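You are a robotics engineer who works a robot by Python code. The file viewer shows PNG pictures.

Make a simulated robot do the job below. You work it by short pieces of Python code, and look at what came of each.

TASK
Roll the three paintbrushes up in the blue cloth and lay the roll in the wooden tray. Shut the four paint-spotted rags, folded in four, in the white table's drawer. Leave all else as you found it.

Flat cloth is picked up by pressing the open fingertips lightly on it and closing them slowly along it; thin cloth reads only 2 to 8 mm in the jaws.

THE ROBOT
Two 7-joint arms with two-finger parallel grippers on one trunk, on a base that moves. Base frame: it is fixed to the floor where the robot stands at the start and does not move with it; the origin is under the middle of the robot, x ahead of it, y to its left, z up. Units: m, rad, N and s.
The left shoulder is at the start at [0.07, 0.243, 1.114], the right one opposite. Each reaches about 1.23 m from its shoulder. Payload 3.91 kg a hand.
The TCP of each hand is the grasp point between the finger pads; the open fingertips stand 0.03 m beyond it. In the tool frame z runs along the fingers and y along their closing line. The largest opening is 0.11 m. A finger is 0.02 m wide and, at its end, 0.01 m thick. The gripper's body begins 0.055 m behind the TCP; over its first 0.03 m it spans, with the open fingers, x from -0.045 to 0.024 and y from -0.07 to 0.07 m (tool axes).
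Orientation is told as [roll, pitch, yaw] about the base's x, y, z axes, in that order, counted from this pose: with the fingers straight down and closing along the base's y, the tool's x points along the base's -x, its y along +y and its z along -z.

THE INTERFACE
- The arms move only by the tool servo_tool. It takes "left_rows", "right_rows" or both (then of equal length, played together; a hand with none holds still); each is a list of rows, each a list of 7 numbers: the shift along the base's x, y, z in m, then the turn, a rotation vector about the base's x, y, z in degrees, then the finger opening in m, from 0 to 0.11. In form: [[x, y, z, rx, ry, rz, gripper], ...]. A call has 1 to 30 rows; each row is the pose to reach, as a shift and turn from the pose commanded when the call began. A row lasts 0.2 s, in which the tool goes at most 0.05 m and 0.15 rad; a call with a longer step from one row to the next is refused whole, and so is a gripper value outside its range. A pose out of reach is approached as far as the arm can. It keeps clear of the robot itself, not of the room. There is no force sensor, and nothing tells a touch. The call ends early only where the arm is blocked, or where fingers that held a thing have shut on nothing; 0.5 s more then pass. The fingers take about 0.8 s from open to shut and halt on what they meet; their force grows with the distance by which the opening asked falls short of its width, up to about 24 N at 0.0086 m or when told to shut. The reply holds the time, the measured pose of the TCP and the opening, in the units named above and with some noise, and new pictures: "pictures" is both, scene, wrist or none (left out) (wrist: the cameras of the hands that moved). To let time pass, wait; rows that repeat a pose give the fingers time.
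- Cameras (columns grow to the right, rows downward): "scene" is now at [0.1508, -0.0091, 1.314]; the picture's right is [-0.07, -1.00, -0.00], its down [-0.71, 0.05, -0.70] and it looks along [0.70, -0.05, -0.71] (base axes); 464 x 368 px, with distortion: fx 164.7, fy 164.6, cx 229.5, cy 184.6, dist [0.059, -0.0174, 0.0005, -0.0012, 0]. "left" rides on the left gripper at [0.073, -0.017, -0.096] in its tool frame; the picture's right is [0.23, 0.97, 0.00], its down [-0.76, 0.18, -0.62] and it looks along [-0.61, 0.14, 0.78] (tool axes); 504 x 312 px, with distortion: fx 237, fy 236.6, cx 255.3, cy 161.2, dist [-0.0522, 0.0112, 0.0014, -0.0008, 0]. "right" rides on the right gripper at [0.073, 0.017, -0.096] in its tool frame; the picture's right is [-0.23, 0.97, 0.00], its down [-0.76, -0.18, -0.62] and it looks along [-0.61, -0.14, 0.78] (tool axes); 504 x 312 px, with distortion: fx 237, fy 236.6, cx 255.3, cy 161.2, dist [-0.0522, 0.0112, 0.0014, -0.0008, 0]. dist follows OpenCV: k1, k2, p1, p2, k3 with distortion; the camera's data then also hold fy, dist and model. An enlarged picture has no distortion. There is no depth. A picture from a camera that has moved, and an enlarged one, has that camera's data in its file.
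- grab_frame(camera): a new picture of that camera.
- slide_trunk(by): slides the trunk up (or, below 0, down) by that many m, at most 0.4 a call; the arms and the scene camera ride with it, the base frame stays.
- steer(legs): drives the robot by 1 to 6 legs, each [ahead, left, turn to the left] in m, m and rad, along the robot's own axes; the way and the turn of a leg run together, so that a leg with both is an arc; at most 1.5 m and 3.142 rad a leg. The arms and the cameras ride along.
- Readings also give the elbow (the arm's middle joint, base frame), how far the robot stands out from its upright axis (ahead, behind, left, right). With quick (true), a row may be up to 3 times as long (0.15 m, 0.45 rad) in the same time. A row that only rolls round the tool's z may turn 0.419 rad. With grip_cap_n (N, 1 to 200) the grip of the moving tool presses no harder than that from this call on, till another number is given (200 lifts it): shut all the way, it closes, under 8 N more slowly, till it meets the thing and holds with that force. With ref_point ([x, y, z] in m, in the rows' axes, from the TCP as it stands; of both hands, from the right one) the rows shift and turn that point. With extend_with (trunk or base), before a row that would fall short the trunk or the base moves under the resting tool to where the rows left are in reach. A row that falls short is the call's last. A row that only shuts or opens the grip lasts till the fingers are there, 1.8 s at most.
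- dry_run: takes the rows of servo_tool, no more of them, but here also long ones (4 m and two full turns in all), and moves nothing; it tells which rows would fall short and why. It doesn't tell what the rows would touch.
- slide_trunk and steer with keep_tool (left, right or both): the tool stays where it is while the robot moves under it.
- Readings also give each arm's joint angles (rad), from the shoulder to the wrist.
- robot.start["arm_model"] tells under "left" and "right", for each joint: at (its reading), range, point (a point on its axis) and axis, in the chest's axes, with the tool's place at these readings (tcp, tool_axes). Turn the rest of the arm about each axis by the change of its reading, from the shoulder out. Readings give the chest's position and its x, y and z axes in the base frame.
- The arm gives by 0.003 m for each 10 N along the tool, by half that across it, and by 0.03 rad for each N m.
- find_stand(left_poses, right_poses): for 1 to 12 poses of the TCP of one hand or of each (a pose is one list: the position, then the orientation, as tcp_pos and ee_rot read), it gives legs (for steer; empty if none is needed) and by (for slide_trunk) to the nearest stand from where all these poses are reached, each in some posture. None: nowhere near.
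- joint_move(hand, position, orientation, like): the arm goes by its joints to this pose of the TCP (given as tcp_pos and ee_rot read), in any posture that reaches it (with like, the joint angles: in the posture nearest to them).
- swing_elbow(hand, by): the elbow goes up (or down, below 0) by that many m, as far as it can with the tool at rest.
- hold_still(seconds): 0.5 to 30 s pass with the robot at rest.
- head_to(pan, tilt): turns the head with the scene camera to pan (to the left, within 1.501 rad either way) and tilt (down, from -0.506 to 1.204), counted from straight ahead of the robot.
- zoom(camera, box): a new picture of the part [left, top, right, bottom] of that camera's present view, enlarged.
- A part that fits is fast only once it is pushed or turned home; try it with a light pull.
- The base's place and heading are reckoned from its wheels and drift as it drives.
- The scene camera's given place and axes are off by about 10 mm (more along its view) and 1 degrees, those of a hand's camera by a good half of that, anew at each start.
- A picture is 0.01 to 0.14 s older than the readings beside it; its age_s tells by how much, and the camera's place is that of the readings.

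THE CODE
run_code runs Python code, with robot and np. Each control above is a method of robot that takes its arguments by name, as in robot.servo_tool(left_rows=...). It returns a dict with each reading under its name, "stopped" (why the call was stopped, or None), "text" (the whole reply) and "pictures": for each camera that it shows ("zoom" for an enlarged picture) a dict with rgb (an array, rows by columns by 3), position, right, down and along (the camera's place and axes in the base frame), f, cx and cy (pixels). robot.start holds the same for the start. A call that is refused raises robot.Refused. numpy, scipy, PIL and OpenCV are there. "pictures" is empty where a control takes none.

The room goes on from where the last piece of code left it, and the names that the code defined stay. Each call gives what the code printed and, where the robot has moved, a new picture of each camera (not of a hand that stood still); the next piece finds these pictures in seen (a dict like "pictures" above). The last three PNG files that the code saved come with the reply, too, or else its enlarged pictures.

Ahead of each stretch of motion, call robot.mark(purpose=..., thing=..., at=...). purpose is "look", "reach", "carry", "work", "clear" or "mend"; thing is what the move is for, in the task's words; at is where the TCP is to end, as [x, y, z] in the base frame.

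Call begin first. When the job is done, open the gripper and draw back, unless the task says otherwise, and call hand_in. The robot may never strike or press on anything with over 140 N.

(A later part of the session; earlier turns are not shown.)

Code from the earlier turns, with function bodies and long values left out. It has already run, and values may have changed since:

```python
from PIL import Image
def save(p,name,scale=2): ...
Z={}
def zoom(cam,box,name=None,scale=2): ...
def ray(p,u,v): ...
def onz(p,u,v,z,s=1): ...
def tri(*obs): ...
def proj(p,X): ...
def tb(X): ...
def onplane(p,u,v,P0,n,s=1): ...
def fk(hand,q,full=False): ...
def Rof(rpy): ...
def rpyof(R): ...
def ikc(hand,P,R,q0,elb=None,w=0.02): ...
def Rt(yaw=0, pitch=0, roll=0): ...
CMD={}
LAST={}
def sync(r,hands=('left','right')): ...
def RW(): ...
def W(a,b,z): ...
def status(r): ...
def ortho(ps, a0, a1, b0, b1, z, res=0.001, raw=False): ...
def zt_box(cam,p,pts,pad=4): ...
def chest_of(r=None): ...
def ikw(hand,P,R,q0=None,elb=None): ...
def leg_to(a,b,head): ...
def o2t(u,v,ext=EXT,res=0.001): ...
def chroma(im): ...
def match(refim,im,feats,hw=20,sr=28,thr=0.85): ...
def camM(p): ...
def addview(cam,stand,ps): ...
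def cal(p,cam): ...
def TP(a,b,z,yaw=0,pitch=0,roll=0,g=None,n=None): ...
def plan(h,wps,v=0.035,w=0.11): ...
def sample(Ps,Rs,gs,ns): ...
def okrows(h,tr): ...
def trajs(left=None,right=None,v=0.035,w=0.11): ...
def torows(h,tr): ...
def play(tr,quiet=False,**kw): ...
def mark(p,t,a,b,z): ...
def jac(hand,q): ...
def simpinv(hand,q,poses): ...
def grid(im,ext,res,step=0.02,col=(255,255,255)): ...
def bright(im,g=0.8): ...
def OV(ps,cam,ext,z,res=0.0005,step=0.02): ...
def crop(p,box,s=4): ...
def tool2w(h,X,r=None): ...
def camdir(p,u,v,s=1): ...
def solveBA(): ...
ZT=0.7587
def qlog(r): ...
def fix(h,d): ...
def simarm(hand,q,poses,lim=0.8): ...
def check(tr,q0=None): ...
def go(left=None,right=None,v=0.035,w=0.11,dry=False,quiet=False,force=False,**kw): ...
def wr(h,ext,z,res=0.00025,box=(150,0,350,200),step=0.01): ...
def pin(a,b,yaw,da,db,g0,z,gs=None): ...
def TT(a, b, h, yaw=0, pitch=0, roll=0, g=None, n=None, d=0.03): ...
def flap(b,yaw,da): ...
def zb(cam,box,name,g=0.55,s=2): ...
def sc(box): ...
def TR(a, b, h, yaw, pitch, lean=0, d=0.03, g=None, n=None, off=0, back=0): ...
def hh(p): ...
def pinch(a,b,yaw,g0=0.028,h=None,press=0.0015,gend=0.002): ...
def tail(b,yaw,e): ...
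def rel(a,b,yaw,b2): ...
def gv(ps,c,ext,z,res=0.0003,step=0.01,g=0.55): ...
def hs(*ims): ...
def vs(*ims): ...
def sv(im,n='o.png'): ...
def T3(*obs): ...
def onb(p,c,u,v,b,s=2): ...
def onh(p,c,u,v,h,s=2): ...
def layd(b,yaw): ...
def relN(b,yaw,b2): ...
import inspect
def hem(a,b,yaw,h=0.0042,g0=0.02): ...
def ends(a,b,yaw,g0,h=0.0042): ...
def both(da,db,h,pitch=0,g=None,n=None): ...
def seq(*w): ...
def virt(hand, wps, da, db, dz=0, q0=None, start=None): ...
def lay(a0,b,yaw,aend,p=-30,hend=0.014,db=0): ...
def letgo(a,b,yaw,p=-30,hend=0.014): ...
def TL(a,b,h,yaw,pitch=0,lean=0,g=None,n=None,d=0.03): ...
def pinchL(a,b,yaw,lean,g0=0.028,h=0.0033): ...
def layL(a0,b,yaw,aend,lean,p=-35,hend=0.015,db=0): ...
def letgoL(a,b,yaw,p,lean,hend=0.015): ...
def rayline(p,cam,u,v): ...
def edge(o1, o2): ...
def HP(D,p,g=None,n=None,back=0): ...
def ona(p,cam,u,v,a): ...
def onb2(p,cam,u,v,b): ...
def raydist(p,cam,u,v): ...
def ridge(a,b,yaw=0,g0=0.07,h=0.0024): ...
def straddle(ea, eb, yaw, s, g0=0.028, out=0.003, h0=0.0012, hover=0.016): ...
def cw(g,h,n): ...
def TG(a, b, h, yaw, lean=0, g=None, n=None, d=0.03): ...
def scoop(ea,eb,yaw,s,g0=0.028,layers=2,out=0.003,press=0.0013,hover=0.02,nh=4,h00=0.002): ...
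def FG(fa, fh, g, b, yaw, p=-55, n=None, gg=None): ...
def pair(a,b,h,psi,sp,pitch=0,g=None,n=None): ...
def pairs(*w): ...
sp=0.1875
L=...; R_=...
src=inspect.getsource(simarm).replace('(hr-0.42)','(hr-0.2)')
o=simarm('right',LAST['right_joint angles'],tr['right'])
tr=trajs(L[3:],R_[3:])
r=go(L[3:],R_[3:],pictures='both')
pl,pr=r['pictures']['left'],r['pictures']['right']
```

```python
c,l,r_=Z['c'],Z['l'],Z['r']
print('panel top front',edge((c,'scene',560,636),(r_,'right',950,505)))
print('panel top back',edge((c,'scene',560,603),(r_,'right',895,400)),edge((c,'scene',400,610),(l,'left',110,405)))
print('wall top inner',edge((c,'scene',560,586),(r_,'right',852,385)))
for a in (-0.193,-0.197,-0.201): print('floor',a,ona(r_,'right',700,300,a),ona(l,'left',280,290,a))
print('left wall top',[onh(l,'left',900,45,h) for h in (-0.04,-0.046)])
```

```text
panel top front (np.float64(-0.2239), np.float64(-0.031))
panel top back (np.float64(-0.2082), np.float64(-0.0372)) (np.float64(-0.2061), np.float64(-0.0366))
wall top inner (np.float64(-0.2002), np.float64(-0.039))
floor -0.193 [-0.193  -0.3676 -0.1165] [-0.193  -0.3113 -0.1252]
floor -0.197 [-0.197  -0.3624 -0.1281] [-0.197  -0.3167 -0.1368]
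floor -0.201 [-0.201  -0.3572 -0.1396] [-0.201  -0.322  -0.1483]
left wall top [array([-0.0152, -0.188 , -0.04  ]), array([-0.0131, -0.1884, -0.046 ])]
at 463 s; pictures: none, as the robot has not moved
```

```python
def laydrawer(b,sp,dh=0.0):
    return pairs((-0.024,b,0.004+dh,90,sp,dict(pitch=-10,n=2)),(-0.040,b,-0.02+dh,90,sp,dict(pitch=-10,n=2)),(-0.07,b,-0.045+dh,90,sp,dict(pitch=-10,n=2)),(-0.10,b,-0.073+dh,90,sp,dict(pitch=-7,n=2)),(-0.124,b,-0.095+dh,90,sp,dict(pitch=-4,n=2)),(-0.134,b,-0.104+dh,90,sp,dict(pitch=-3,n=2)))
def release(b,sp,dh=0.0):
    return pairs((-0.134,b,-0.104+dh,90,sp,dict(pitch=-3,n=1,g=0.016)),(-0.138,b,-0.102+dh,90,sp,dict(pitch=-3,n=1,g=0.024)),(-0.150,b,-0.07+dh,90,sp,dict(pitch=-5,n=3,g=0.028)))
r=go(*laydrawer(-0.338,sp),quiet=True)
mark('reach','pink rag',-0.09,-0.45,ZT-0.045)
L,R_=release(-0.338,sp)
r=go(L+[TT(-0.13,-0.20,0.06,-90,-8,n=5),TT(0.02,-0.16,0.12,-90,-8,n=6)],R_+[TT(-0.125,-0.44,-0.04,60,-3,n=5),TT(-0.092,-0.45,-0.07,0,0,n=9)],pictures='both')
pr=r['pictures']['right'];zb('right',[120,0,504,220],'r',0.5);c=zb('scene',[200,255,280,320],'c',0.7)
sv(vs(gv([c],'scene',(-0.2,0.02,-0.52,-0.17),ZT-0.123,0.0005,0.01,0.7),gv([pr,Z['r']],'right',(-0.2,0.02,-0.52,-0.17),ZT-0.123,0.0005,0.01,0.6)),'o.png')
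```

```text
pred left 12 rows; elbow b min 0.198 z min 1.10 end [-0.1  0.2  1.1] q [ 0.72  0.5  -1.96  1.82  0.49 -1.16  0.16] err 0.0000 margin 0.52
 pred right 12 rows; elbow b min -0.597 z min 0.96 end [-0.61 -0.6   0.98] q [-0.44  0.17 -0.31  1.89  0.   -1.37 -1.22] err 0.0000 margin 0.45
 pred left 19 rows; elbow b min 0.199 z min 1.10 end [-0.06  0.31  1.26] q [ 1.03  0.75 -1.83  2.12  0.73 -1.28 -0.  ] err 0.0000 margin 0.28
 pred right 19 rows; elbow b min -0.605 z min 0.98 end [-0.58 -0.39  0.99] q [-0.4  -0.25  0.07  1.91 -0.2  -1.49 -0.15] err 0.0000 margin 0.15
t 470.6 stopped None
left tb [ 0.0166 -0.1598  0.907 ] dev [ 0.8  0.2 -1.4] rdev [ 0.2  0.2 -0.1] g 0.0282 elb [-0.06  0.31  1.26] q [ 1.04  0.75 -1.85  2.13  0.73 -1.29  0.01]
right tb [-0.0909 -0.4499  0.7186] dev [ 1.1  0.1 -0.1] rdev [-0.2  0.1  0.2] g 0.0284 elb [-0.59 -0.48  0.97] q [-0.4  -0.06 -0.08  1.92 -0.09 -1.52  0.06]
chest [0.2324, -0.1671, 1.4824] out [0.55, 0.27, 0.68, 0.31]
at 471 s; pictures: scene, right, left, r.png, c.png, o.png
```

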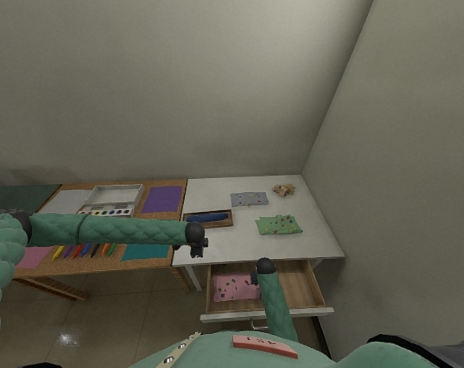

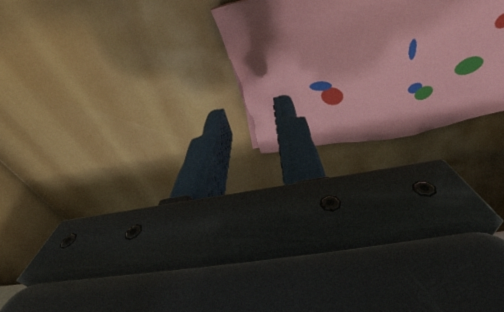

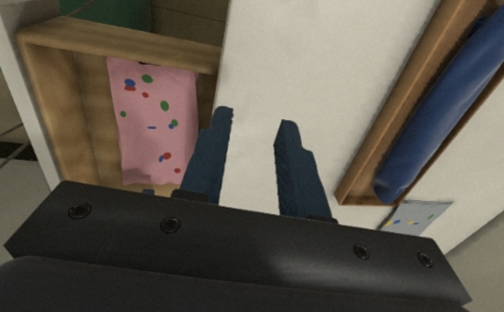

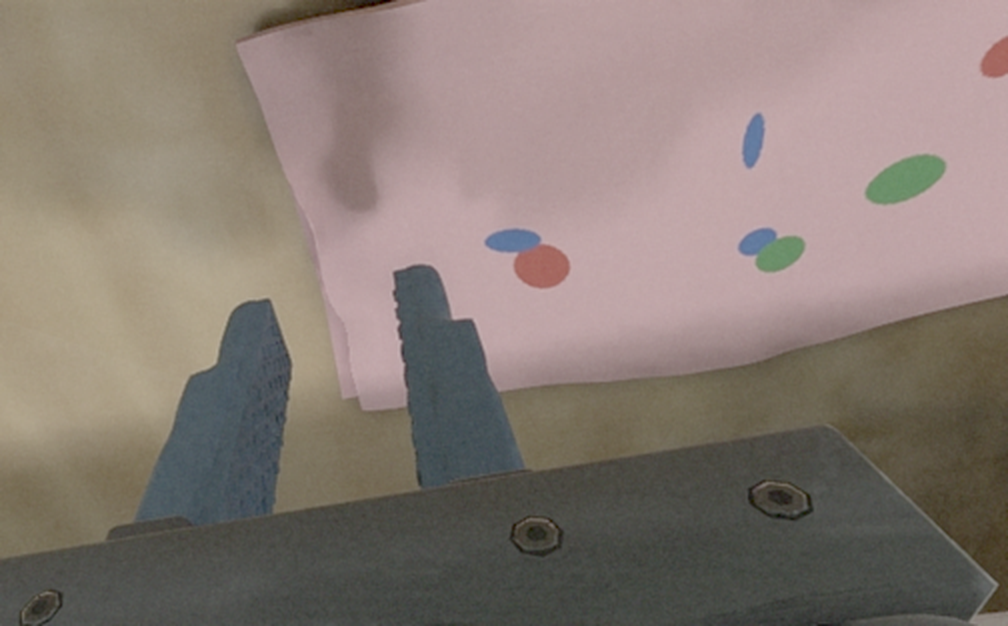

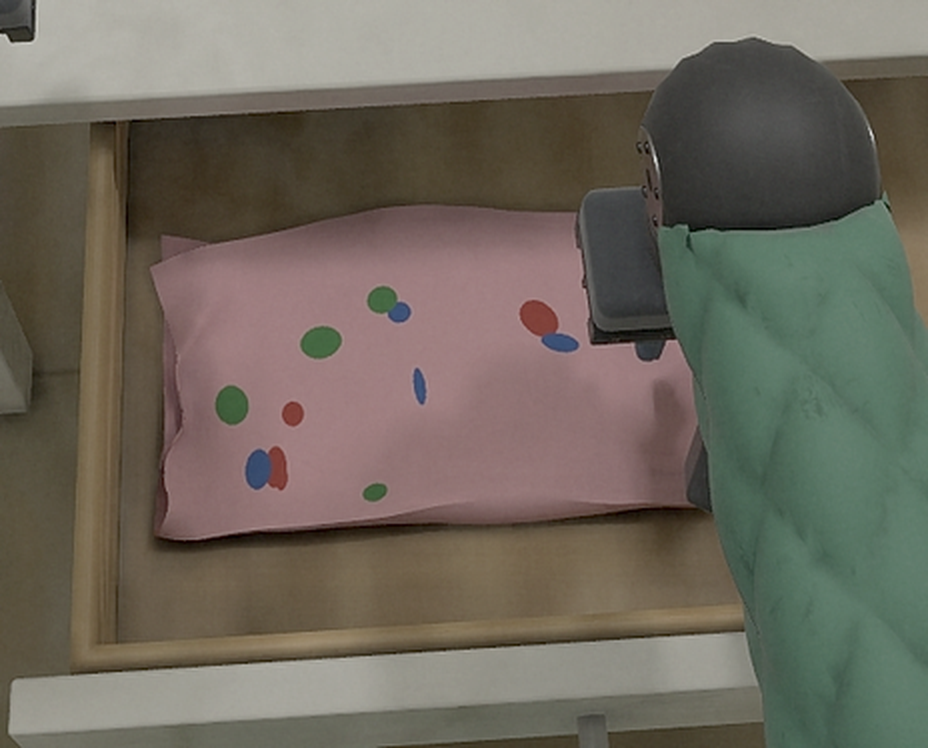

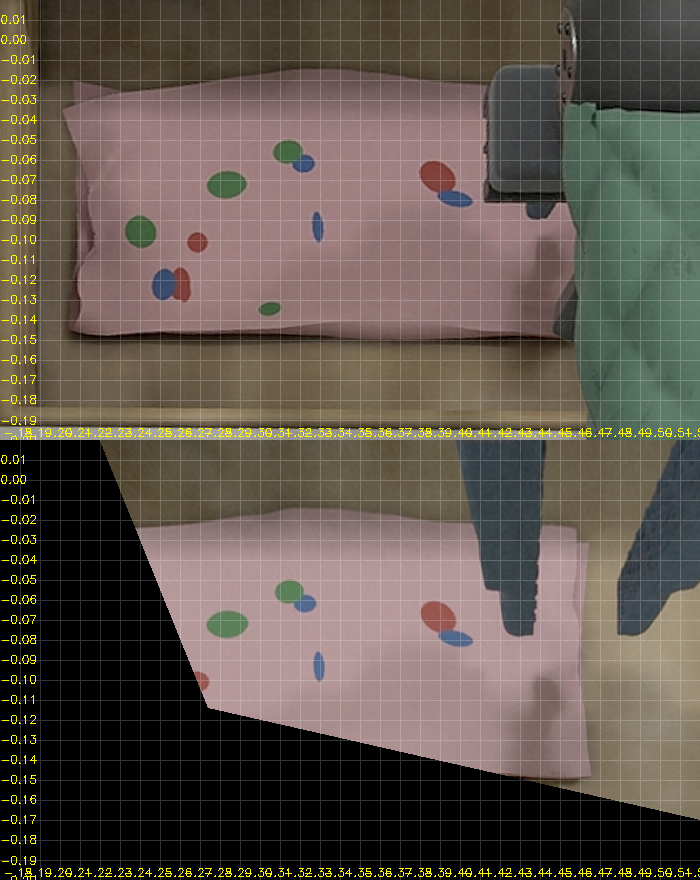

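```python
c,r_=Z['c'],Z['r'];l=zb('left',[90,40,220,200],'l',0.5)
print(T3((c,'scene',321,342),(r_,'right',905,179)),T3((c,'scene',419,386),(r_,'right',753,140)),T3((c,'scene',382,300),(r_,'right',780,254)),T3((c,'scene',538,318),(r_,'right',542,266)))
```

```text
(array([-0.0721, -0.2834, -0.1231]), [0.0, 0.0]) (array([-0.093 , -0.3286, -0.1242]), [0.0, 0.0]) (array([-0.0556, -0.3139, -0.1235]), [0.0002, 0.0002]) (array([-0.0679, -0.3884, -0.124 ]), [0.0001, 0.0001])
at 471 s; pictures: l.png
```

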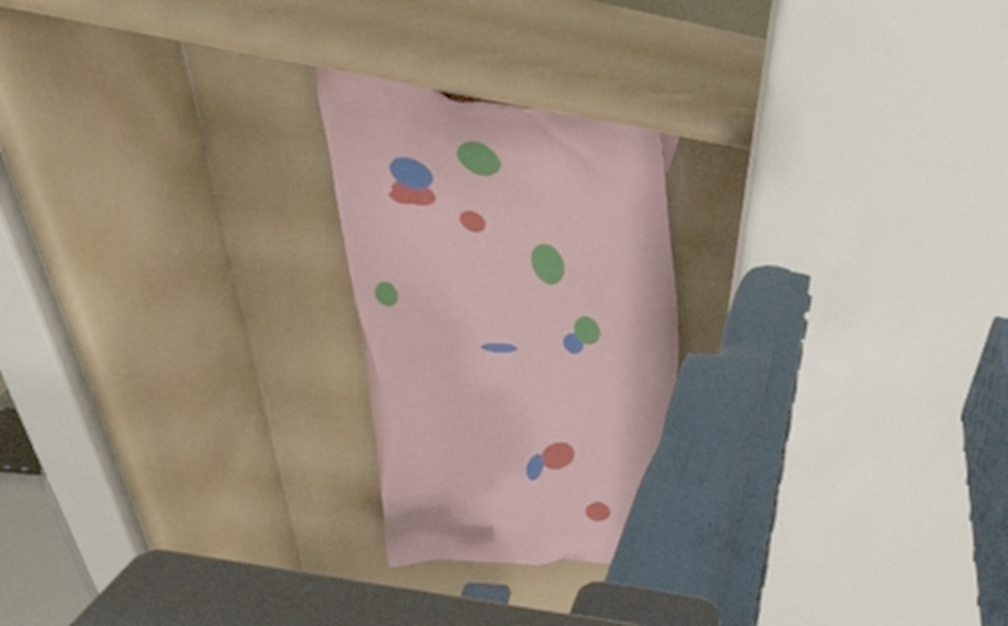

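```python
HF=-0.1265
def devz(h,r): return (np.array(r[h+'_tcp_pos'])-CMD[h][0])[2]
def doscoop(hand,ea,eb,yaw,s,h00,g0=0.028,layers=2,want=0.0026,thing='rag',nh=2,cap=16):
    G=lambda w,**k: go(w,None,**k) if hand=='left' else go(None,w,**k)
    w,c_=scoop(ea,eb,yaw,s,g0=g0,layers=layers,press=0.002,h00=h00,nh=nh,hover=0.014)
    mark('reach',thing,c_[0],c_[1],ZT+h00+0.03)
    r=G(w[:2],grip_cap_n=cap,quiet=True);d=devz(hand,r);print('touch',round(d,4))
    corr=np.clip(want-d,-0.002,0.0025)
    w,c_=scoop(ea,eb,yaw,s,g0=g0,layers=layers,press=0.002+corr,h00=h00)
    if corr>0.001: w=[w[0],dict(w[1],n=1)]+w[2:];r=G(w[1:])
    else: r=G(w[2:])
    return r,c_
r,cP=doscoop('right',-0.087,-0.4615,0,-1,HF,thing='pink rag')
mark('work','pink rag',-0.087,-0.225,ZT-0.07)
r=go(None,[TG(cP[0],cP[1]+0.008,HF+0.04,0,-5,n=3)],pictures='both')
zb('right',[100,0,440,200],'r',0.5)
```

```text
pred right 5 rows; elbow b min -0.486 z min 0.97 end [-0.57 -0.49  0.97] q [-0.37 -0.05 -0.05  1.78  0.   -1.41  0.03] err 0.0000 margin 0.34
touch 0.0028
 pred right 4 rows; elbow b min -0.487 z min 0.97 end [-0.57 -0.49  0.97] q [-0.37 -0.05 -0.01  1.77  0.16 -1.41 -0.03] err 0.0000 margin 0.34
t 473.1 stopped None
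left tb [ 0.0166 -0.1597  0.907 ] dev [ 0.8  0.3 -1.4] rdev [ 0.2  0.2 -0.1] g 0.0282 elb [-0.06  0.31  1.26] q [ 1.04  0.75 -1.85  2.13  0.73 -1.29  0.01]
right tb [-0.0859 -0.4456  0.6651] dev [ 1.1 -0.7  2.2] rdev [-0.1 -0.1 -0.2] g 0.0062 elb [-0.58 -0.49  0.97] q [-0.38 -0.05 -0.02  1.79  0.16 -1.41 -0.03]
chest [0.232, -0.1678, 1.4823] out [0.55, 0.27, 0.68, 0.31]
 pred right 3 rows; elbow b min -0.484 z min 0.97 end [-0.58 -0.48  0.97] q [-0.39 -0.07 -0.07  1.87 -0.   -1.48  0.04] err 0.0000 margin 0.33
t 474.5 stopped None
left tb [ 0.0165 -0.1603  0.907 ] dev [ 0.7 -0.3 -1.4] rdev [ 0.2  0.2 -0.1] g 0.0282 elb [-0.06  0.31  1.26] q [ 1.04  0.75 -1.85  2.13  0.73 -1.29  0.01]
right tb [-0.0861 -0.4319  0.7018] dev [ 0.9  0.4 -0.3] rdev [-0.1  0.1 -0. ] g 0.0028 elb [-0.58 -0.49  0.97] q [-0.39 -0.04 -0.1   1.88  0.01 -1.48  0.07]
chest [0.2325, -0.1672, 1.4829] out [0.55, 0.27, 0.68, 0.31]
at 475 s; pictures: scene, right, r.png
```

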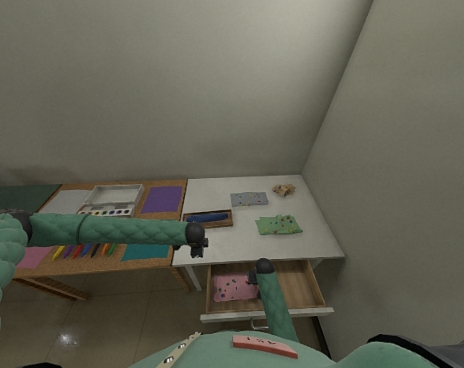

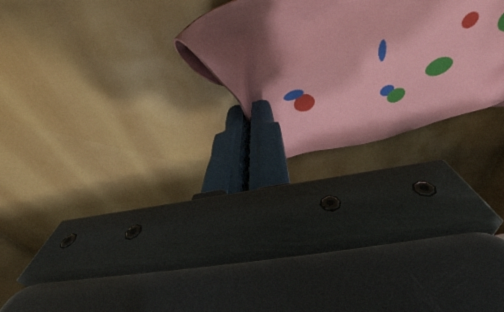

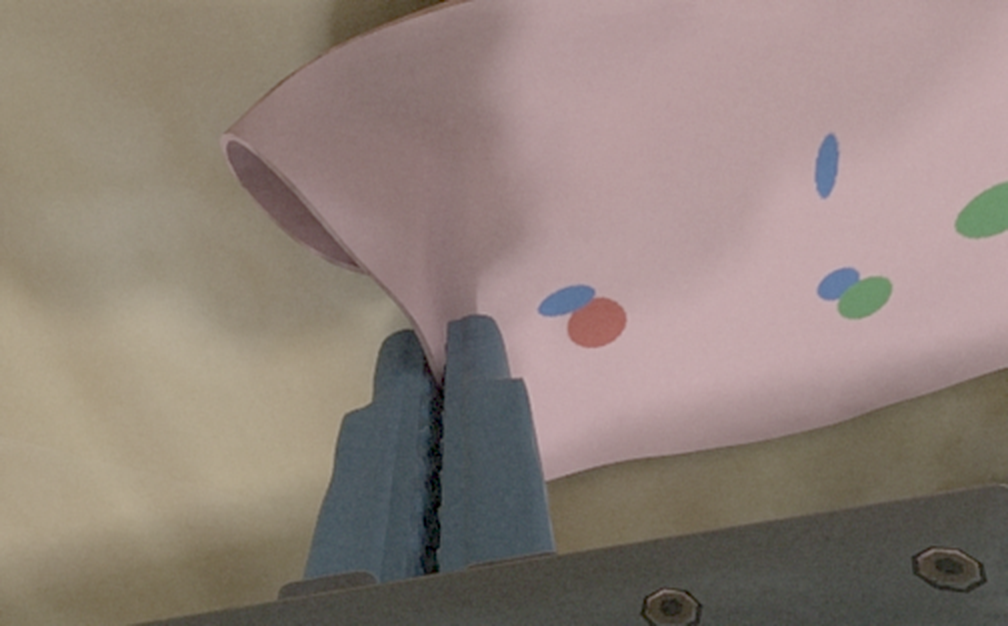

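```python
import inspect
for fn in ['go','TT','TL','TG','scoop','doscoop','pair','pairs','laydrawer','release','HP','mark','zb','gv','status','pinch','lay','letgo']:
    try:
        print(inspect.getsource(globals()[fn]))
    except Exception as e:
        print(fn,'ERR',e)
status()
zb('scene',[195,235,340,330],'d0',1.0)
r_=robot.grab_frame(camera='right')
from PIL import Image
Image.fromarray(r_['pictures']['right']['rgb']).resize((1008,624)).save('r0.png')
```

```text
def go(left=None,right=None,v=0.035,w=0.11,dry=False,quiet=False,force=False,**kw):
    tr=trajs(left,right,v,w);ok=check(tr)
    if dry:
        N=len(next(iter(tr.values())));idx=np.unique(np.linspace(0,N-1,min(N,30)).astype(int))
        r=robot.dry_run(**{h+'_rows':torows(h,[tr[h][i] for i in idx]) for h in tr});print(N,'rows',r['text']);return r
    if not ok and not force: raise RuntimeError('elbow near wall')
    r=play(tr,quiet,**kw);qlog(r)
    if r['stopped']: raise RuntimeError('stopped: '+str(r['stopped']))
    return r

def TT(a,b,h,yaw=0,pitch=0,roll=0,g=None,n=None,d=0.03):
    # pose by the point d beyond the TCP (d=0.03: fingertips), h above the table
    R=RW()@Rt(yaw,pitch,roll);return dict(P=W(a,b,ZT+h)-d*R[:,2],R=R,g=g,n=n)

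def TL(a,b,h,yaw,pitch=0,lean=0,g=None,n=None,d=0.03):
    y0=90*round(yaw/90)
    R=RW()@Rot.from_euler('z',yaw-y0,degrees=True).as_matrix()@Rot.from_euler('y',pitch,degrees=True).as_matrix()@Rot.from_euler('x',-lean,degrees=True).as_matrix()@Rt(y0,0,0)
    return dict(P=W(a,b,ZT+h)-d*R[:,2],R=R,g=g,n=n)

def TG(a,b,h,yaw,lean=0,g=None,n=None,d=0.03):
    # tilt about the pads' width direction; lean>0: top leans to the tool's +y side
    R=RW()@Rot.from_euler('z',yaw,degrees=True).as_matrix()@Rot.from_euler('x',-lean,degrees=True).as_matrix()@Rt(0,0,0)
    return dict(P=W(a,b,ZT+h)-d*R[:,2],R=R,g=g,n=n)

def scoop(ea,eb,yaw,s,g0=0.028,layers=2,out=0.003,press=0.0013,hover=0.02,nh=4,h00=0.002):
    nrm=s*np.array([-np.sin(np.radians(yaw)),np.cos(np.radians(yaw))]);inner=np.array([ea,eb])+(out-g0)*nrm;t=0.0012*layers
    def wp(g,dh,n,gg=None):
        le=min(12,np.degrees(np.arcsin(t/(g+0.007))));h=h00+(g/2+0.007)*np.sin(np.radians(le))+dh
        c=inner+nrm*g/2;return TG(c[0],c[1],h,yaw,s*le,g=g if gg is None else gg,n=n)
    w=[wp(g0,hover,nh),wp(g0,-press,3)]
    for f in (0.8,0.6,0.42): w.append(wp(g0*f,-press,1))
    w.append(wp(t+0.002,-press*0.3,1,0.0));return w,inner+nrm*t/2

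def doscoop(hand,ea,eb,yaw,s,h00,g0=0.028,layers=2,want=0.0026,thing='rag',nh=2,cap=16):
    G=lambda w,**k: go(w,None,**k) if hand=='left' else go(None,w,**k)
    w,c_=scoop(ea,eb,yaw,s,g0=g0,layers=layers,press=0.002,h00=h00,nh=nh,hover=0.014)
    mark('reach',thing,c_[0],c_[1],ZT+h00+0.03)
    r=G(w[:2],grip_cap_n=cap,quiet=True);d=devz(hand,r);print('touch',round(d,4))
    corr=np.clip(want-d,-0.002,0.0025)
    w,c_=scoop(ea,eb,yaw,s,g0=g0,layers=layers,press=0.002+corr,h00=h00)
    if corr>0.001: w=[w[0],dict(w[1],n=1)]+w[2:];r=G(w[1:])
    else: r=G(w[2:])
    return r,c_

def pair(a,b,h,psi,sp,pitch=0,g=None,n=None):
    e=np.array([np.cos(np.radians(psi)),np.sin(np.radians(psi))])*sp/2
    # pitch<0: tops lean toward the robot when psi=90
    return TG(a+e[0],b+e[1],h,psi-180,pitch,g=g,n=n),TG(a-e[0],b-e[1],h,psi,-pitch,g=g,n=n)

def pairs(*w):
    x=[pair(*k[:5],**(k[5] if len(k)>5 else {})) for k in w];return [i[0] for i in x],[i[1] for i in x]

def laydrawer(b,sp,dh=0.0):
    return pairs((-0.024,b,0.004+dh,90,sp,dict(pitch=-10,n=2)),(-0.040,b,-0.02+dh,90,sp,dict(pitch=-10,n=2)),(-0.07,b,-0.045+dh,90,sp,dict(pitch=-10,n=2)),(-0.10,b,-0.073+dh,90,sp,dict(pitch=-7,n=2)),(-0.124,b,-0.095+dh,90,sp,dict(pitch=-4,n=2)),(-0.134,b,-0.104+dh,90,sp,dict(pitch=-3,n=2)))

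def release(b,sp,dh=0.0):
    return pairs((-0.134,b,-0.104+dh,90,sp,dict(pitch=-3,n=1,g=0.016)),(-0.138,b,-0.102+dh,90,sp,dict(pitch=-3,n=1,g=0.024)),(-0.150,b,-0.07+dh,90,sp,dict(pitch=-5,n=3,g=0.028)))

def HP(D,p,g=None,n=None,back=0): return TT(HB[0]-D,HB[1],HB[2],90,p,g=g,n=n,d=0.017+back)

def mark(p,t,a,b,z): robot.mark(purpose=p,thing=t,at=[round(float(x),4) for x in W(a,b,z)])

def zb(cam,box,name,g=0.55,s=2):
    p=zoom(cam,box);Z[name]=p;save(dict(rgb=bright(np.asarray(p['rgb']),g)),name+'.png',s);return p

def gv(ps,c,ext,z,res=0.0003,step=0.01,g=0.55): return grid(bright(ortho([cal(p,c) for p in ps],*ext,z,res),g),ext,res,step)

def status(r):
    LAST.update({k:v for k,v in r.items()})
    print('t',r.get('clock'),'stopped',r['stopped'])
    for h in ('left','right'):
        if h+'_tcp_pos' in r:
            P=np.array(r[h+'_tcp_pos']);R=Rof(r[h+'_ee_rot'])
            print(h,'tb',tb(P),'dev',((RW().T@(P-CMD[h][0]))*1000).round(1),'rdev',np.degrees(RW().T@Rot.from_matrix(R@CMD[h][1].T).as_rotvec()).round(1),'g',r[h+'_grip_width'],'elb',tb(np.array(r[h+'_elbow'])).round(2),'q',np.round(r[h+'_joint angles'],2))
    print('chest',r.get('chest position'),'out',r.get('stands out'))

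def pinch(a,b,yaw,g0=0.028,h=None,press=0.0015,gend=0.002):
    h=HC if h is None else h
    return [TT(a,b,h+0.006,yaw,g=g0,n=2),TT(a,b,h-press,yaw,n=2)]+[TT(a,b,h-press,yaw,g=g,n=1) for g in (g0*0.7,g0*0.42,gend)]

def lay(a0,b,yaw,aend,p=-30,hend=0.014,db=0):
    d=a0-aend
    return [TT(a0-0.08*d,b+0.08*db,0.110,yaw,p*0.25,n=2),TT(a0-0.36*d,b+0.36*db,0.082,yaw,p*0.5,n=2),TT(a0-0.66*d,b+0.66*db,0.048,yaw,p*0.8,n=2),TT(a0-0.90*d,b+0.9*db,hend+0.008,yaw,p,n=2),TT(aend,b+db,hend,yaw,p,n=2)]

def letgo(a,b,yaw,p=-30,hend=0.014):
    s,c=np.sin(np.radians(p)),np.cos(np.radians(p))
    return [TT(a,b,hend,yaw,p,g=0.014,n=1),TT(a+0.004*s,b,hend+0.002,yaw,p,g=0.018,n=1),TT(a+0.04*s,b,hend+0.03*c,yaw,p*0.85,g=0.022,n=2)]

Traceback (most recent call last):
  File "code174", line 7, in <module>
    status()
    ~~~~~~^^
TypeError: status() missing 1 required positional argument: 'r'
at 475 s; pictures: none, as the robot has not moved
```

```python
status(LAST)
zb('scene',[195,235,340,330],'d0',0.8,1)
r_=robot.grab_frame(camera='right')
from PIL import Image
Image.fromarray(r_['pictures']['right']['rgb']).resize((1008,624)).save('r0.png')
r_=robot.grab_frame(camera='left')
Image.fromarray(r_['pictures']['left']['rgb']).resize((1008,624)).save('l0.png')
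```

```text
t 474.5 stopped None
left tb [ 0.0165 -0.1603  0.907 ] dev [ 0.7 -0.3 -1.4] rdev [ 0.2  0.2 -0.1] g 0.0282 elb [-0.06  0.31  1.26] q [ 1.04  0.75 -1.85  2.13  0.73 -1.29  0.01]
right tb [-0.0861 -0.4319  0.7018] dev [ 0.9  0.4 -0.3] rdev [-0.1  0.1 -0. ] g 0.0028 elb [-0.58 -0.49  0.97] q [-0.39 -0.04 -0.1   1.88  0.01 -1.48  0.07]
chest [0.2325, -0.1672, 1.4829] out [0.55, 0.27, 0.68, 0.31]
at 475 s; pictures: d0.png, r0.png, l0.png
```

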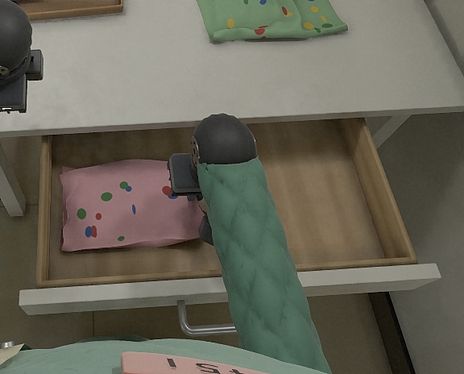

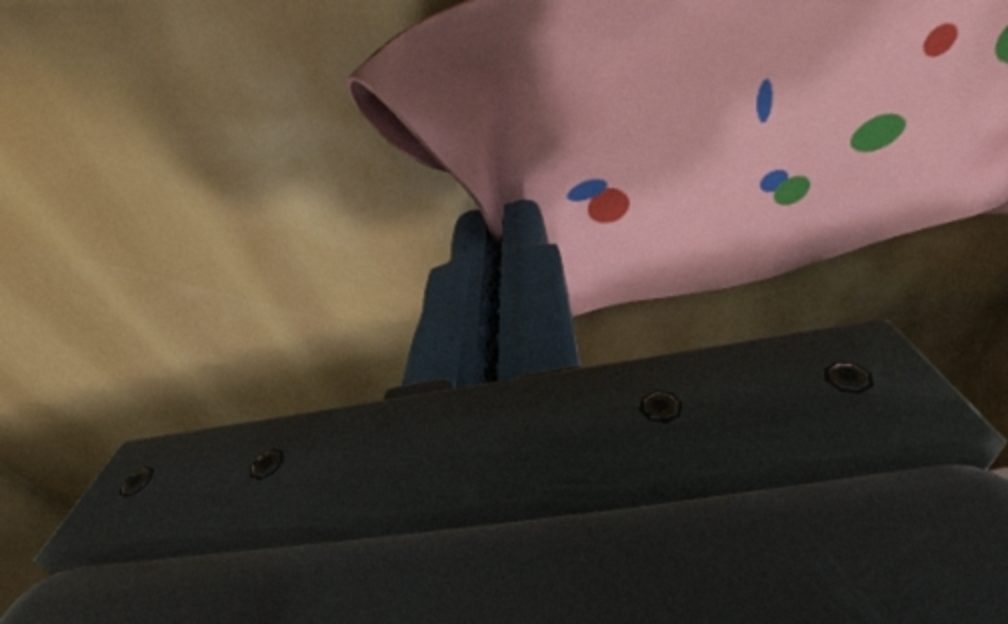

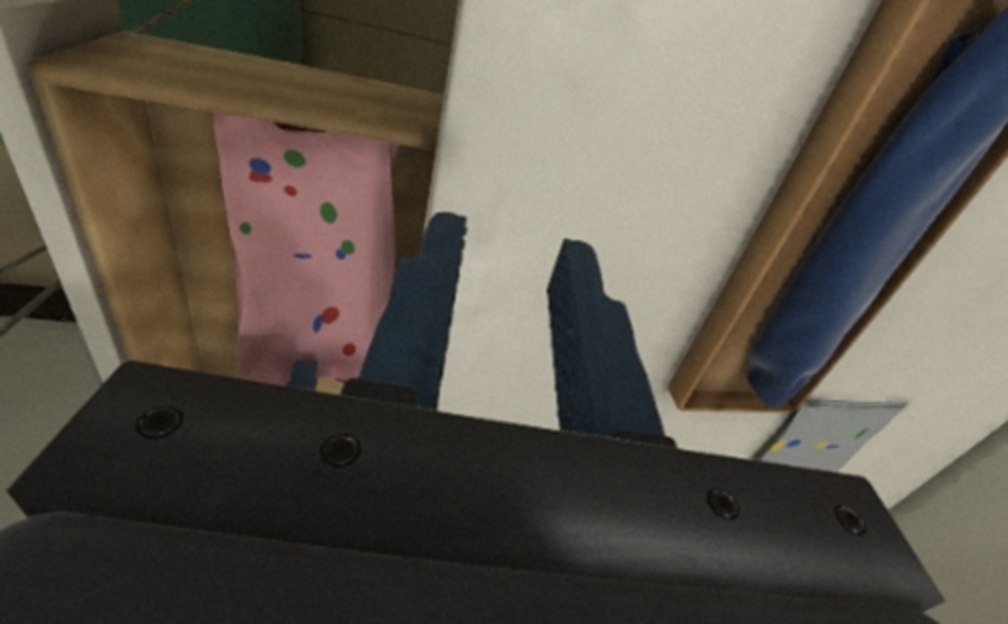

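```python
mark('work','pink rag',-0.087,-0.227,ZT+HF+0.056)
a_=-0.087
R_=[TG(a_,-0.408,HF+0.074,0,-3,n=2),TG(a_,-0.368,HF+0.097,0,0,n=2),TG(a_,-0.32,HF+0.099,0,3,n=2),TG(a_,-0.275,HF+0.081,0,5,n=2),TG(a_,-0.243,HF+0.051,0,7,n=2),TG(a_,-0.227,HF+0.026,0,7,n=2)]
L_=[TT(0.125,-0.21,0.12,-90,-6,g=0.028,n=6)]
r=go(L_,R_,pictures='both')
zb('scene',[200,255,280,320],'d0',0.8,1)
```

```text
pred left 12 rows; elbow b min 0.250 z min 1.26 end [-0.    0.25  1.26] q [ 1.1   0.61 -1.78  1.9   0.92 -1.25 -0.13] err 0.0000 margin 0.42
 pred right 12 rows; elbow b min -0.483 z min 0.97 end [-0.54 -0.39  0.97] q [-0.31 -0.21 -0.4   1.66 -0.42 -1.49  0.38] err 0.0000 margin 0.19
t 477.5 stopped None
left tb [ 0.1226 -0.2104  0.9071] dev [ 0.7 -0.4 -1.4] rdev [ 0.2  0.1 -0.1] g 0.0282 elb [-0.01  0.25  1.26] q [ 1.09  0.62 -1.78  1.91  0.91 -1.26 -0.12]
right tb [-0.0858 -0.2234  0.6878] dev [ 1.2 -0.1 -0.2] rdev [ 0.  -0.  -0.1] g 0.0028 elb [-0.5  -0.48  0.95] q [-0.22 -0.04 -0.59  1.67 -0.26 -1.56  0.59]
chest [0.2338, -0.1661, 1.4833] out [0.66, 0.27, 0.61, 0.32]
at 478 s; pictures: scene, right, left, d0.png
```

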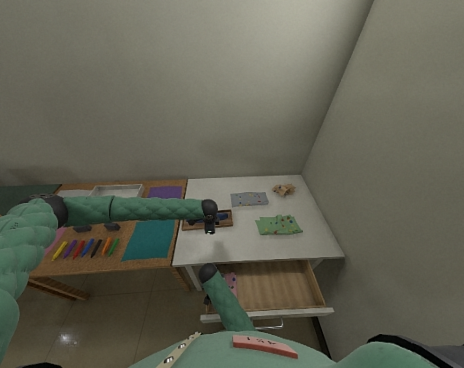

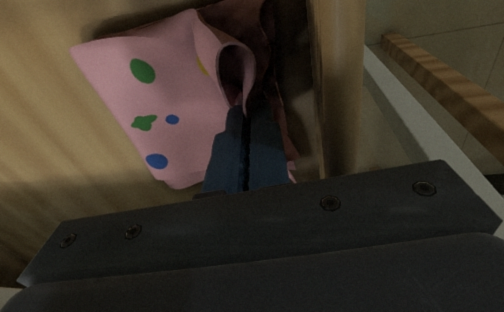

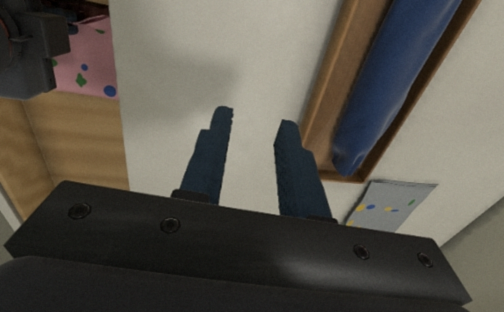

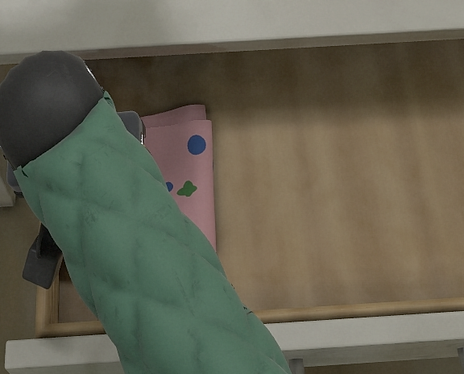

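```python
p=zb('right',[60,0,340,200],'rz',0.6,2)
im=gv([p],'right',(-0.19,0.0,-0.37,-0.18),ZT+HF+0.004,0.0003,0.01,0.6);sv(im,'o.png')
```

```text
at 478 s; pictures: rz.png, o.png
```

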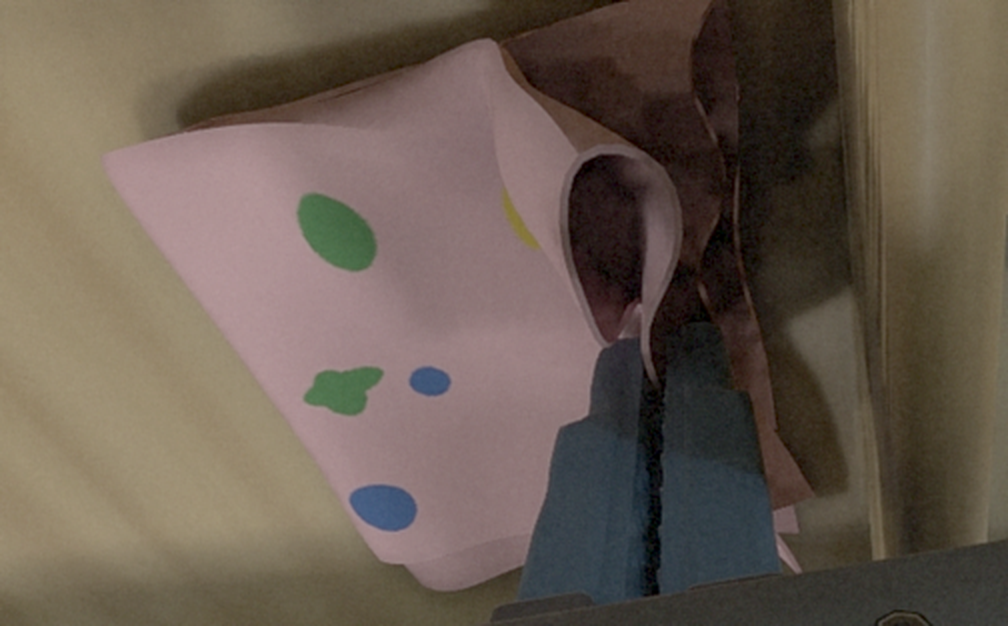

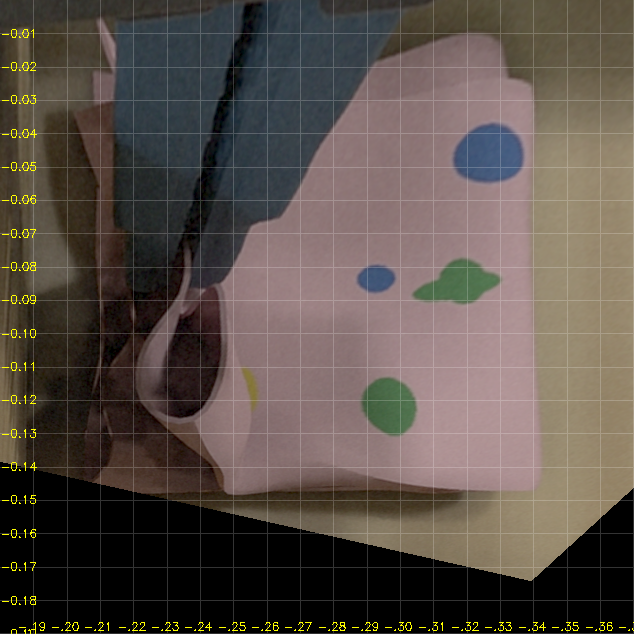

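```python
p=zb('scene',[245,195,315,250],'g0',0.8,2)
im=gv([p],'scene',(0.10,0.31,-0.79,-0.45),ZT+0.004,0.0004,0.01,0.8);sv(im,'o.png')
print(HF,CMD['right'][2] if len(CMD['right'])>2 else None)
```

```text
-0.1265 0.0
at 478 s; pictures: g0.png, o.png
```

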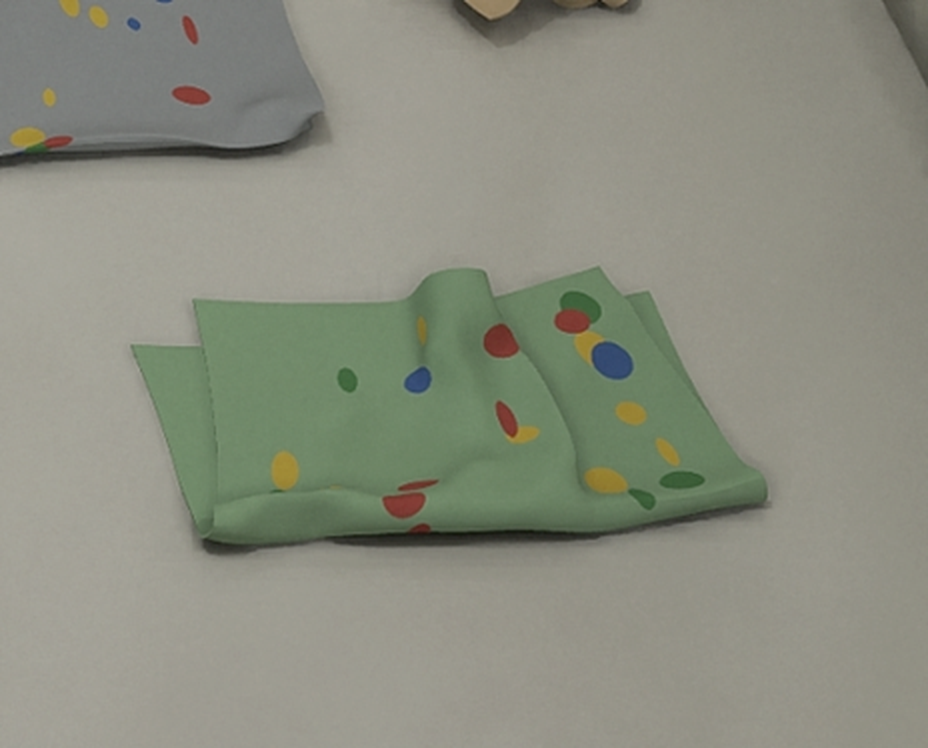

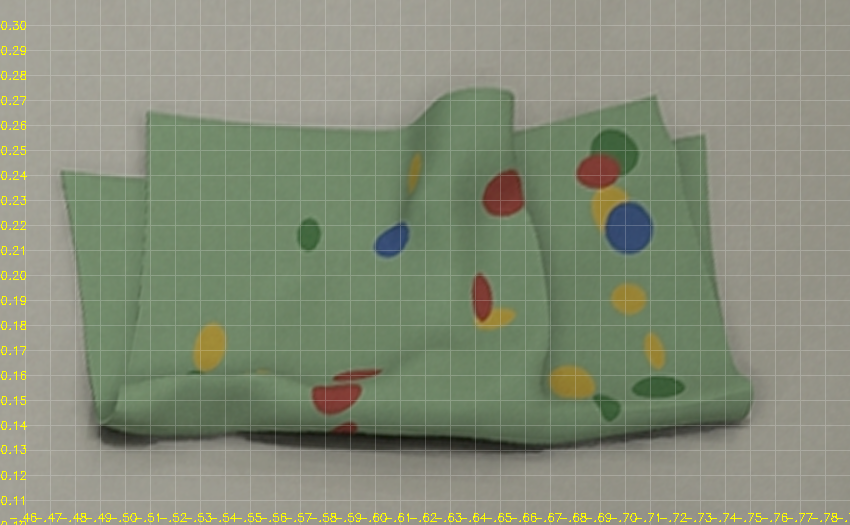

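```python
mark('clear','pink rag',-0.087,-0.24,ZT+0.0)
R_=[TG(a_,-0.227,HF+0.026,0,7,g=0.016,n=1),TG(a_,-0.226,HF+0.03,0,6,g=0.018,n=1),TG(a_,-0.228,HF+0.07,0,3,g=0.02,n=2)]
r=go(None,R_,quiet=True)
mark('reach','green rag',0.146,-0.72,ZT+0.075)
R_=[TG(-0.08,-0.27,HF+0.135,10,0,g=0.024,n=2),TG(-0.01,-0.46,0.07,42,0,n=6),TG(0.10,-0.66,0.07,78,0,n=6),TG(0.146,-0.72,0.045,90,3,g=0.026,n=3)]
L_=[TT(0.125,-0.21,0.12,-90,-6,n=2),TT(0.128,-0.26,0.11,-90,-4,n=6),TT(0.138,-0.44,0.075,-90,0,n=6),TG(0.144,-0.515,0.045,-90,-3,g=0.026,n=3)]
r=go(L_,R_,pictures='both')
zb('scene',[200,255,280,320],'d0',0.8,1)
```

```text
pred right 4 rows; elbow b min -0.482 z min 0.95 end [-0.51 -0.48  0.95] q [-0.24 -0.03 -0.57  1.78 -0.19 -1.61  0.55] err 0.0000 margin 0.36
 pred left 17 rows; elbow b min -0.050 z min 1.18 end [ 0.04 -0.05  1.18] q [ 1.    0.03 -1.76  1.34  0.98 -1.27 -0.11] err 0.0000 margin 0.43
 pred right 17 rows; elbow b min -0.881 z min 0.95 end [-0.33 -0.88  1.09] q [ 0.1   0.77 -0.4   1.7   0.73 -1.44 -1.19] err 0.0000 margin 0.21
Traceback (most recent call last):
  File "code179", line 7, in <module>
    r=go(L_,R_,pictures='both')
  File "code22", line 25, in go
    if not ok and not force: raise RuntimeError('elbow near wall')
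                             ^^^^^^^^^^^^^^^^^^^^^^^^^^^^^^^^^^^^^
RuntimeError: elbow near wall
at 479 s; pictures: scene, right
```

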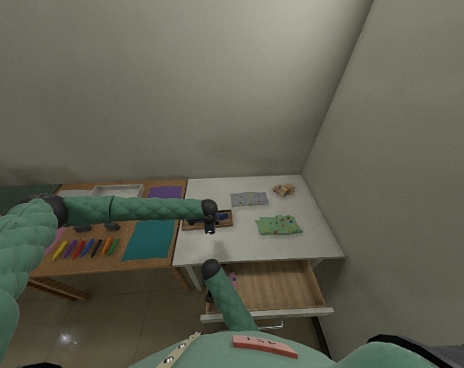

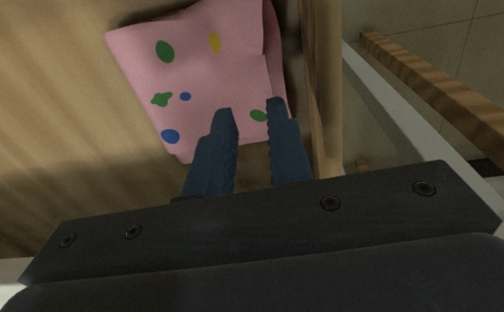

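```python
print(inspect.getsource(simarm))
p=zb('right',[60,0,340,200],'rz',0.6,1)
def tryR(R_,q0=None):
    tr=trajs(None,R_);o=simarm('right',q0 if q0 is not None else LAST['right_joint angles'],tr['right'])
    E=np.array([x[1] for x in o]);print(len(o),'b',E[::2,1].round(2),'z',E[::2,2].round(2),'q',o[-1][0].round(2),'err %.4f'%max(x[3] for x in o),'m %.2f'%min(x[4] for x in o));return o
for pt in (0,-15,-30):
    R_=[TG(-0.08,-0.27,HF+0.135,10,0,g=0.024,n=2),TT(-0.01,-0.46,0.05,42,pt,n=6),TT(0.10,-0.66,0.05,78,pt,n=6),TG(0.146,-0.72,0.045,90,3,g=0.026,n=3)]
    tryR(R_)
R_=[TG(-0.08,-0.27,HF+0.135,10,0,g=0.024,n=2),TT(0.04,-0.33,0.05,42,0,n=6),TT(0.14,-0.55,0.05,78,0,n=6),TG(0.146,-0.72,0.045,90,3,g=0.026,n=3)]
o=tryR(R_)
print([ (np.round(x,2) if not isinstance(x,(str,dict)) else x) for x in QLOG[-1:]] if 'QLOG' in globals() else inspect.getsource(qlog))
```

```text
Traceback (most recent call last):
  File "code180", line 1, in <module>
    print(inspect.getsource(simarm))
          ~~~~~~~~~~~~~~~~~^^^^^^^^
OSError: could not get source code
at 479 s; pictures: none, as the robot has not moved
```

```python
p=zb('right',[60,0,340,200],'rz',0.6,1)
def tryR(R_,q0=None):
    tr=trajs(None,R_);o=simarm('right',q0 if q0 is not None else LAST['right_joint angles'],tr['right'])
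    E=np.array([x[1] for x in o]);print(len(o),'b',E[::2,1].round(2),'z',E[::2,2].round(2),'q',o[-1][0].round(2),'err %.4f'%max(x[3] for x in o),'m %.2f'%min(x[4] for x in o));return o
for pt in (0,-15,-30):
    R_=[TG(-0.08,-0.27,HF+0.135,10,0,g=0.024,n=2),TT(-0.01,-0.46,0.05,42,pt,n=6),TT(0.10,-0.66,0.05,78,pt,n=6),TG(0.146,-0.72,0.045,90,3,g=0.026,n=3)]
    tryR(R_)
R_=[TG(-0.08,-0.27,HF+0.135,10,0,g=0.024,n=2),TT(0.04,-0.33,0.05,42,0,n=6),TT(0.14,-0.55,0.05,78,0,n=6),TG(0.146,-0.72,0.045,90,3,g=0.026,n=3)]
o=tryR(R_)
print(LAST['right_joint angles'])
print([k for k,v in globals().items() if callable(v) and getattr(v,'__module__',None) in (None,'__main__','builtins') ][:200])
```

```text
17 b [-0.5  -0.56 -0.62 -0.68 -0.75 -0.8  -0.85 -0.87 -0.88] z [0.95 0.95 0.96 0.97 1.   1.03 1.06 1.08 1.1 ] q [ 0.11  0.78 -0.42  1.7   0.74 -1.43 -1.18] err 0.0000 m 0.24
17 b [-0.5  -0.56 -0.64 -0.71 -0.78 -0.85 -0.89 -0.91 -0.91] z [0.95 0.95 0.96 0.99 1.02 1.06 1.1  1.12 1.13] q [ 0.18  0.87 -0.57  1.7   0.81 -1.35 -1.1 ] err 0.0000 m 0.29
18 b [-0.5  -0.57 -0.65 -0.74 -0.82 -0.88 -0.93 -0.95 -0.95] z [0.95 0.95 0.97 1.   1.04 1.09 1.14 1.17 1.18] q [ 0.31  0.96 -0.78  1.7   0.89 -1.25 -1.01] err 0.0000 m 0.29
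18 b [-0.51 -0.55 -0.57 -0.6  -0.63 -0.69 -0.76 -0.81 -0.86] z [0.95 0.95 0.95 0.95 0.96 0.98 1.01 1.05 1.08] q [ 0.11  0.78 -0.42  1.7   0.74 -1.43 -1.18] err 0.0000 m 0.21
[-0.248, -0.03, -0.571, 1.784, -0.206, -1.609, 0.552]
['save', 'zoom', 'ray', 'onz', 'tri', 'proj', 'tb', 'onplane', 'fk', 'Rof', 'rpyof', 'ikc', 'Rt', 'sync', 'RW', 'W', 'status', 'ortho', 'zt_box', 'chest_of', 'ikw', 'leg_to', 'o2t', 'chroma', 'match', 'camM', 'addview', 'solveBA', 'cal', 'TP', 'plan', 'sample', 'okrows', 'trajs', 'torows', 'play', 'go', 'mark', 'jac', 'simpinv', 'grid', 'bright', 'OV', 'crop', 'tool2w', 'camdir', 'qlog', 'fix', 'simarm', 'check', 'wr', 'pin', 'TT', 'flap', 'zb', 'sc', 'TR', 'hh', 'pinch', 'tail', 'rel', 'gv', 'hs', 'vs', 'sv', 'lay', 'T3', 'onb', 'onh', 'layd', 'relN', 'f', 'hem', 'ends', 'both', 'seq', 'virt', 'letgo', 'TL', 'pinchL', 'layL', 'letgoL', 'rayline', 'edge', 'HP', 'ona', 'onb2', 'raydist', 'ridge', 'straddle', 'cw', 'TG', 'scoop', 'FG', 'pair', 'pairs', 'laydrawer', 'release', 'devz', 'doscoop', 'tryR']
at 479 s; pictures: rz.png
```

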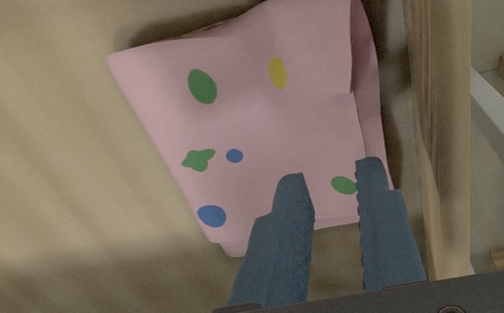

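```python
mark('reach','green rag',0.146,-0.72,ZT+0.075)
R_=[TG(-0.08,-0.27,HF+0.135,10,0,g=0.024,n=2),TT(0.03,-0.40,0.055,45,0,n=6),TT(0.125,-0.64,0.06,84,0,n=7)]
L_=[TT(0.125,-0.21,0.12,-90,-6,n=2),TT(0.128,-0.22,0.115,-90,-4,n=6),TT(0.138,-0.41,0.08,-90,0,n=7)]
r=go(L_,R_,quiet=True);print(tb(np.array(r['right_elbow'])))
r=robot.swing_elbow(hand='right',by=-0.07);LAST.update(r);print(tb(np.array(r['right_elbow'])),r['right_joint angles'])
r=go([TG(0.144,-0.515,0.045,-90,-3,g=0.026,n=4)],[TG(0.146,-0.72,0.045,90,3,g=0.026,n=4)],pictures='both')
zb('scene',[200,255,280,320],'d0',0.8,1)
```

```text
pred left 15 rows; elbow b min 0.059 z min 1.21 end [0.05 0.06 1.21] q [ 1.04  0.23 -1.74  1.56  1.04 -1.3  -0.12] err 0.0000 margin 0.62
 pred right 15 rows; elbow b min -0.851 z min 0.95 end [-0.33 -0.85  1.07] q [ 0.12  0.7  -0.45  1.79  0.68 -1.57 -0.98] err 0.0000 margin 0.22
Traceback (most recent call last):
  File "code182", line 4, in <module>
    r=go(L_,R_,quiet=True);print(tb(np.array(r['right_elbow'])))
  File "code22", line 25, in go
    if not ok and not force: raise RuntimeError('elbow near wall')
                             ^^^^^^^^^^^^^^^^^^^^^^^^^^^^^^^^^^^^^
RuntimeError: elbow near wall
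at 479 s; pictures: none, as the robot has not moved
```

```python
R_=[TG(-0.08,-0.27,HF+0.135,10,0,g=0.024,n=2),TT(0.03,-0.39,0.05,45,0,n=6),TT(0.11,-0.56,0.055,78,0,n=5)]
L_=[TT(0.125,-0.21,0.12,-90,-6,n=2),TT(0.128,-0.215,0.115,-90,-4,n=6),TT(0.136,-0.33,0.09,-90,0,n=5)]
r=go(L_,R_,quiet=True);print(tb(np.array(r['right_elbow'])))
r=robot.swing_elbow(hand='right',by=-0.055);LAST.update(r);print(tb(np.array(r['right_elbow'])),r['right_joint angles'])
r=go([TG(0.144,-0.515,0.045,-90,-3,g=0.026,n=6)],[TG(0.146,-0.72,0.045,90,3,g=0.026,n=6)],pictures='both')
zb('scene',[200,255,280,320],'d0',0.8,1)
```

```text
pred left 13 rows; elbow b min 0.135 z min 1.22 end [0.04 0.13 1.22] q [ 1.06  0.38 -1.75  1.68  1.04 -1.29 -0.15] err 0.0000 margin 0.62
 pred right 13 rows; elbow b min -0.807 z min 0.95 end [-0.33 -0.81  1.04] q [ 0.11  0.6  -0.49  1.84  0.59 -1.63 -0.8 ] err 0.0000 margin 0.22
[-0.3284 -0.8135  1.035 ]
[-0.3676 -0.7188  0.981 ] [0.016, 0.394, -0.26, 1.859, 0.394, -1.747, -1.009]
 pred left 6 rows; elbow b min -0.050 z min 1.19 end [ 0.04 -0.05  1.19] q [ 1.    0.04 -1.76  1.35  0.98 -1.27 -0.11] err 0.0000 margin 0.44
 pred right 6 rows; elbow b min -0.809 z min 0.99 end [-0.36 -0.81  1.03] q [ 0.03  0.58 -0.17  1.71  0.57 -1.57 -1.35] err 0.0000 margin 0.29
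t 485.9 stopped None
left tb [ 0.1433 -0.515   0.8334] dev [ 0.9  0.  -0.3] rdev [-0.1  0.1 -0. ] g 0.0252 elb [ 0.04 -0.04  1.19] q [ 1.01  0.05 -1.76  1.38  0.98 -1.27 -0.09]
right tb [ 0.1454 -0.7205  0.8331] dev [ 1.  -0.5 -0.6] rdev [ 0.   0.2 -0.1] g 0.0268 elb [-0.36 -0.81  1.03] q [ 0.02  0.58 -0.17  1.73  0.56 -1.58 -1.34]
chest [0.239, -0.1723, 1.4828] out [0.68, 0.27, 0.32, 0.62]
at 486 s; pictures: scene, right, left, d0.png
```

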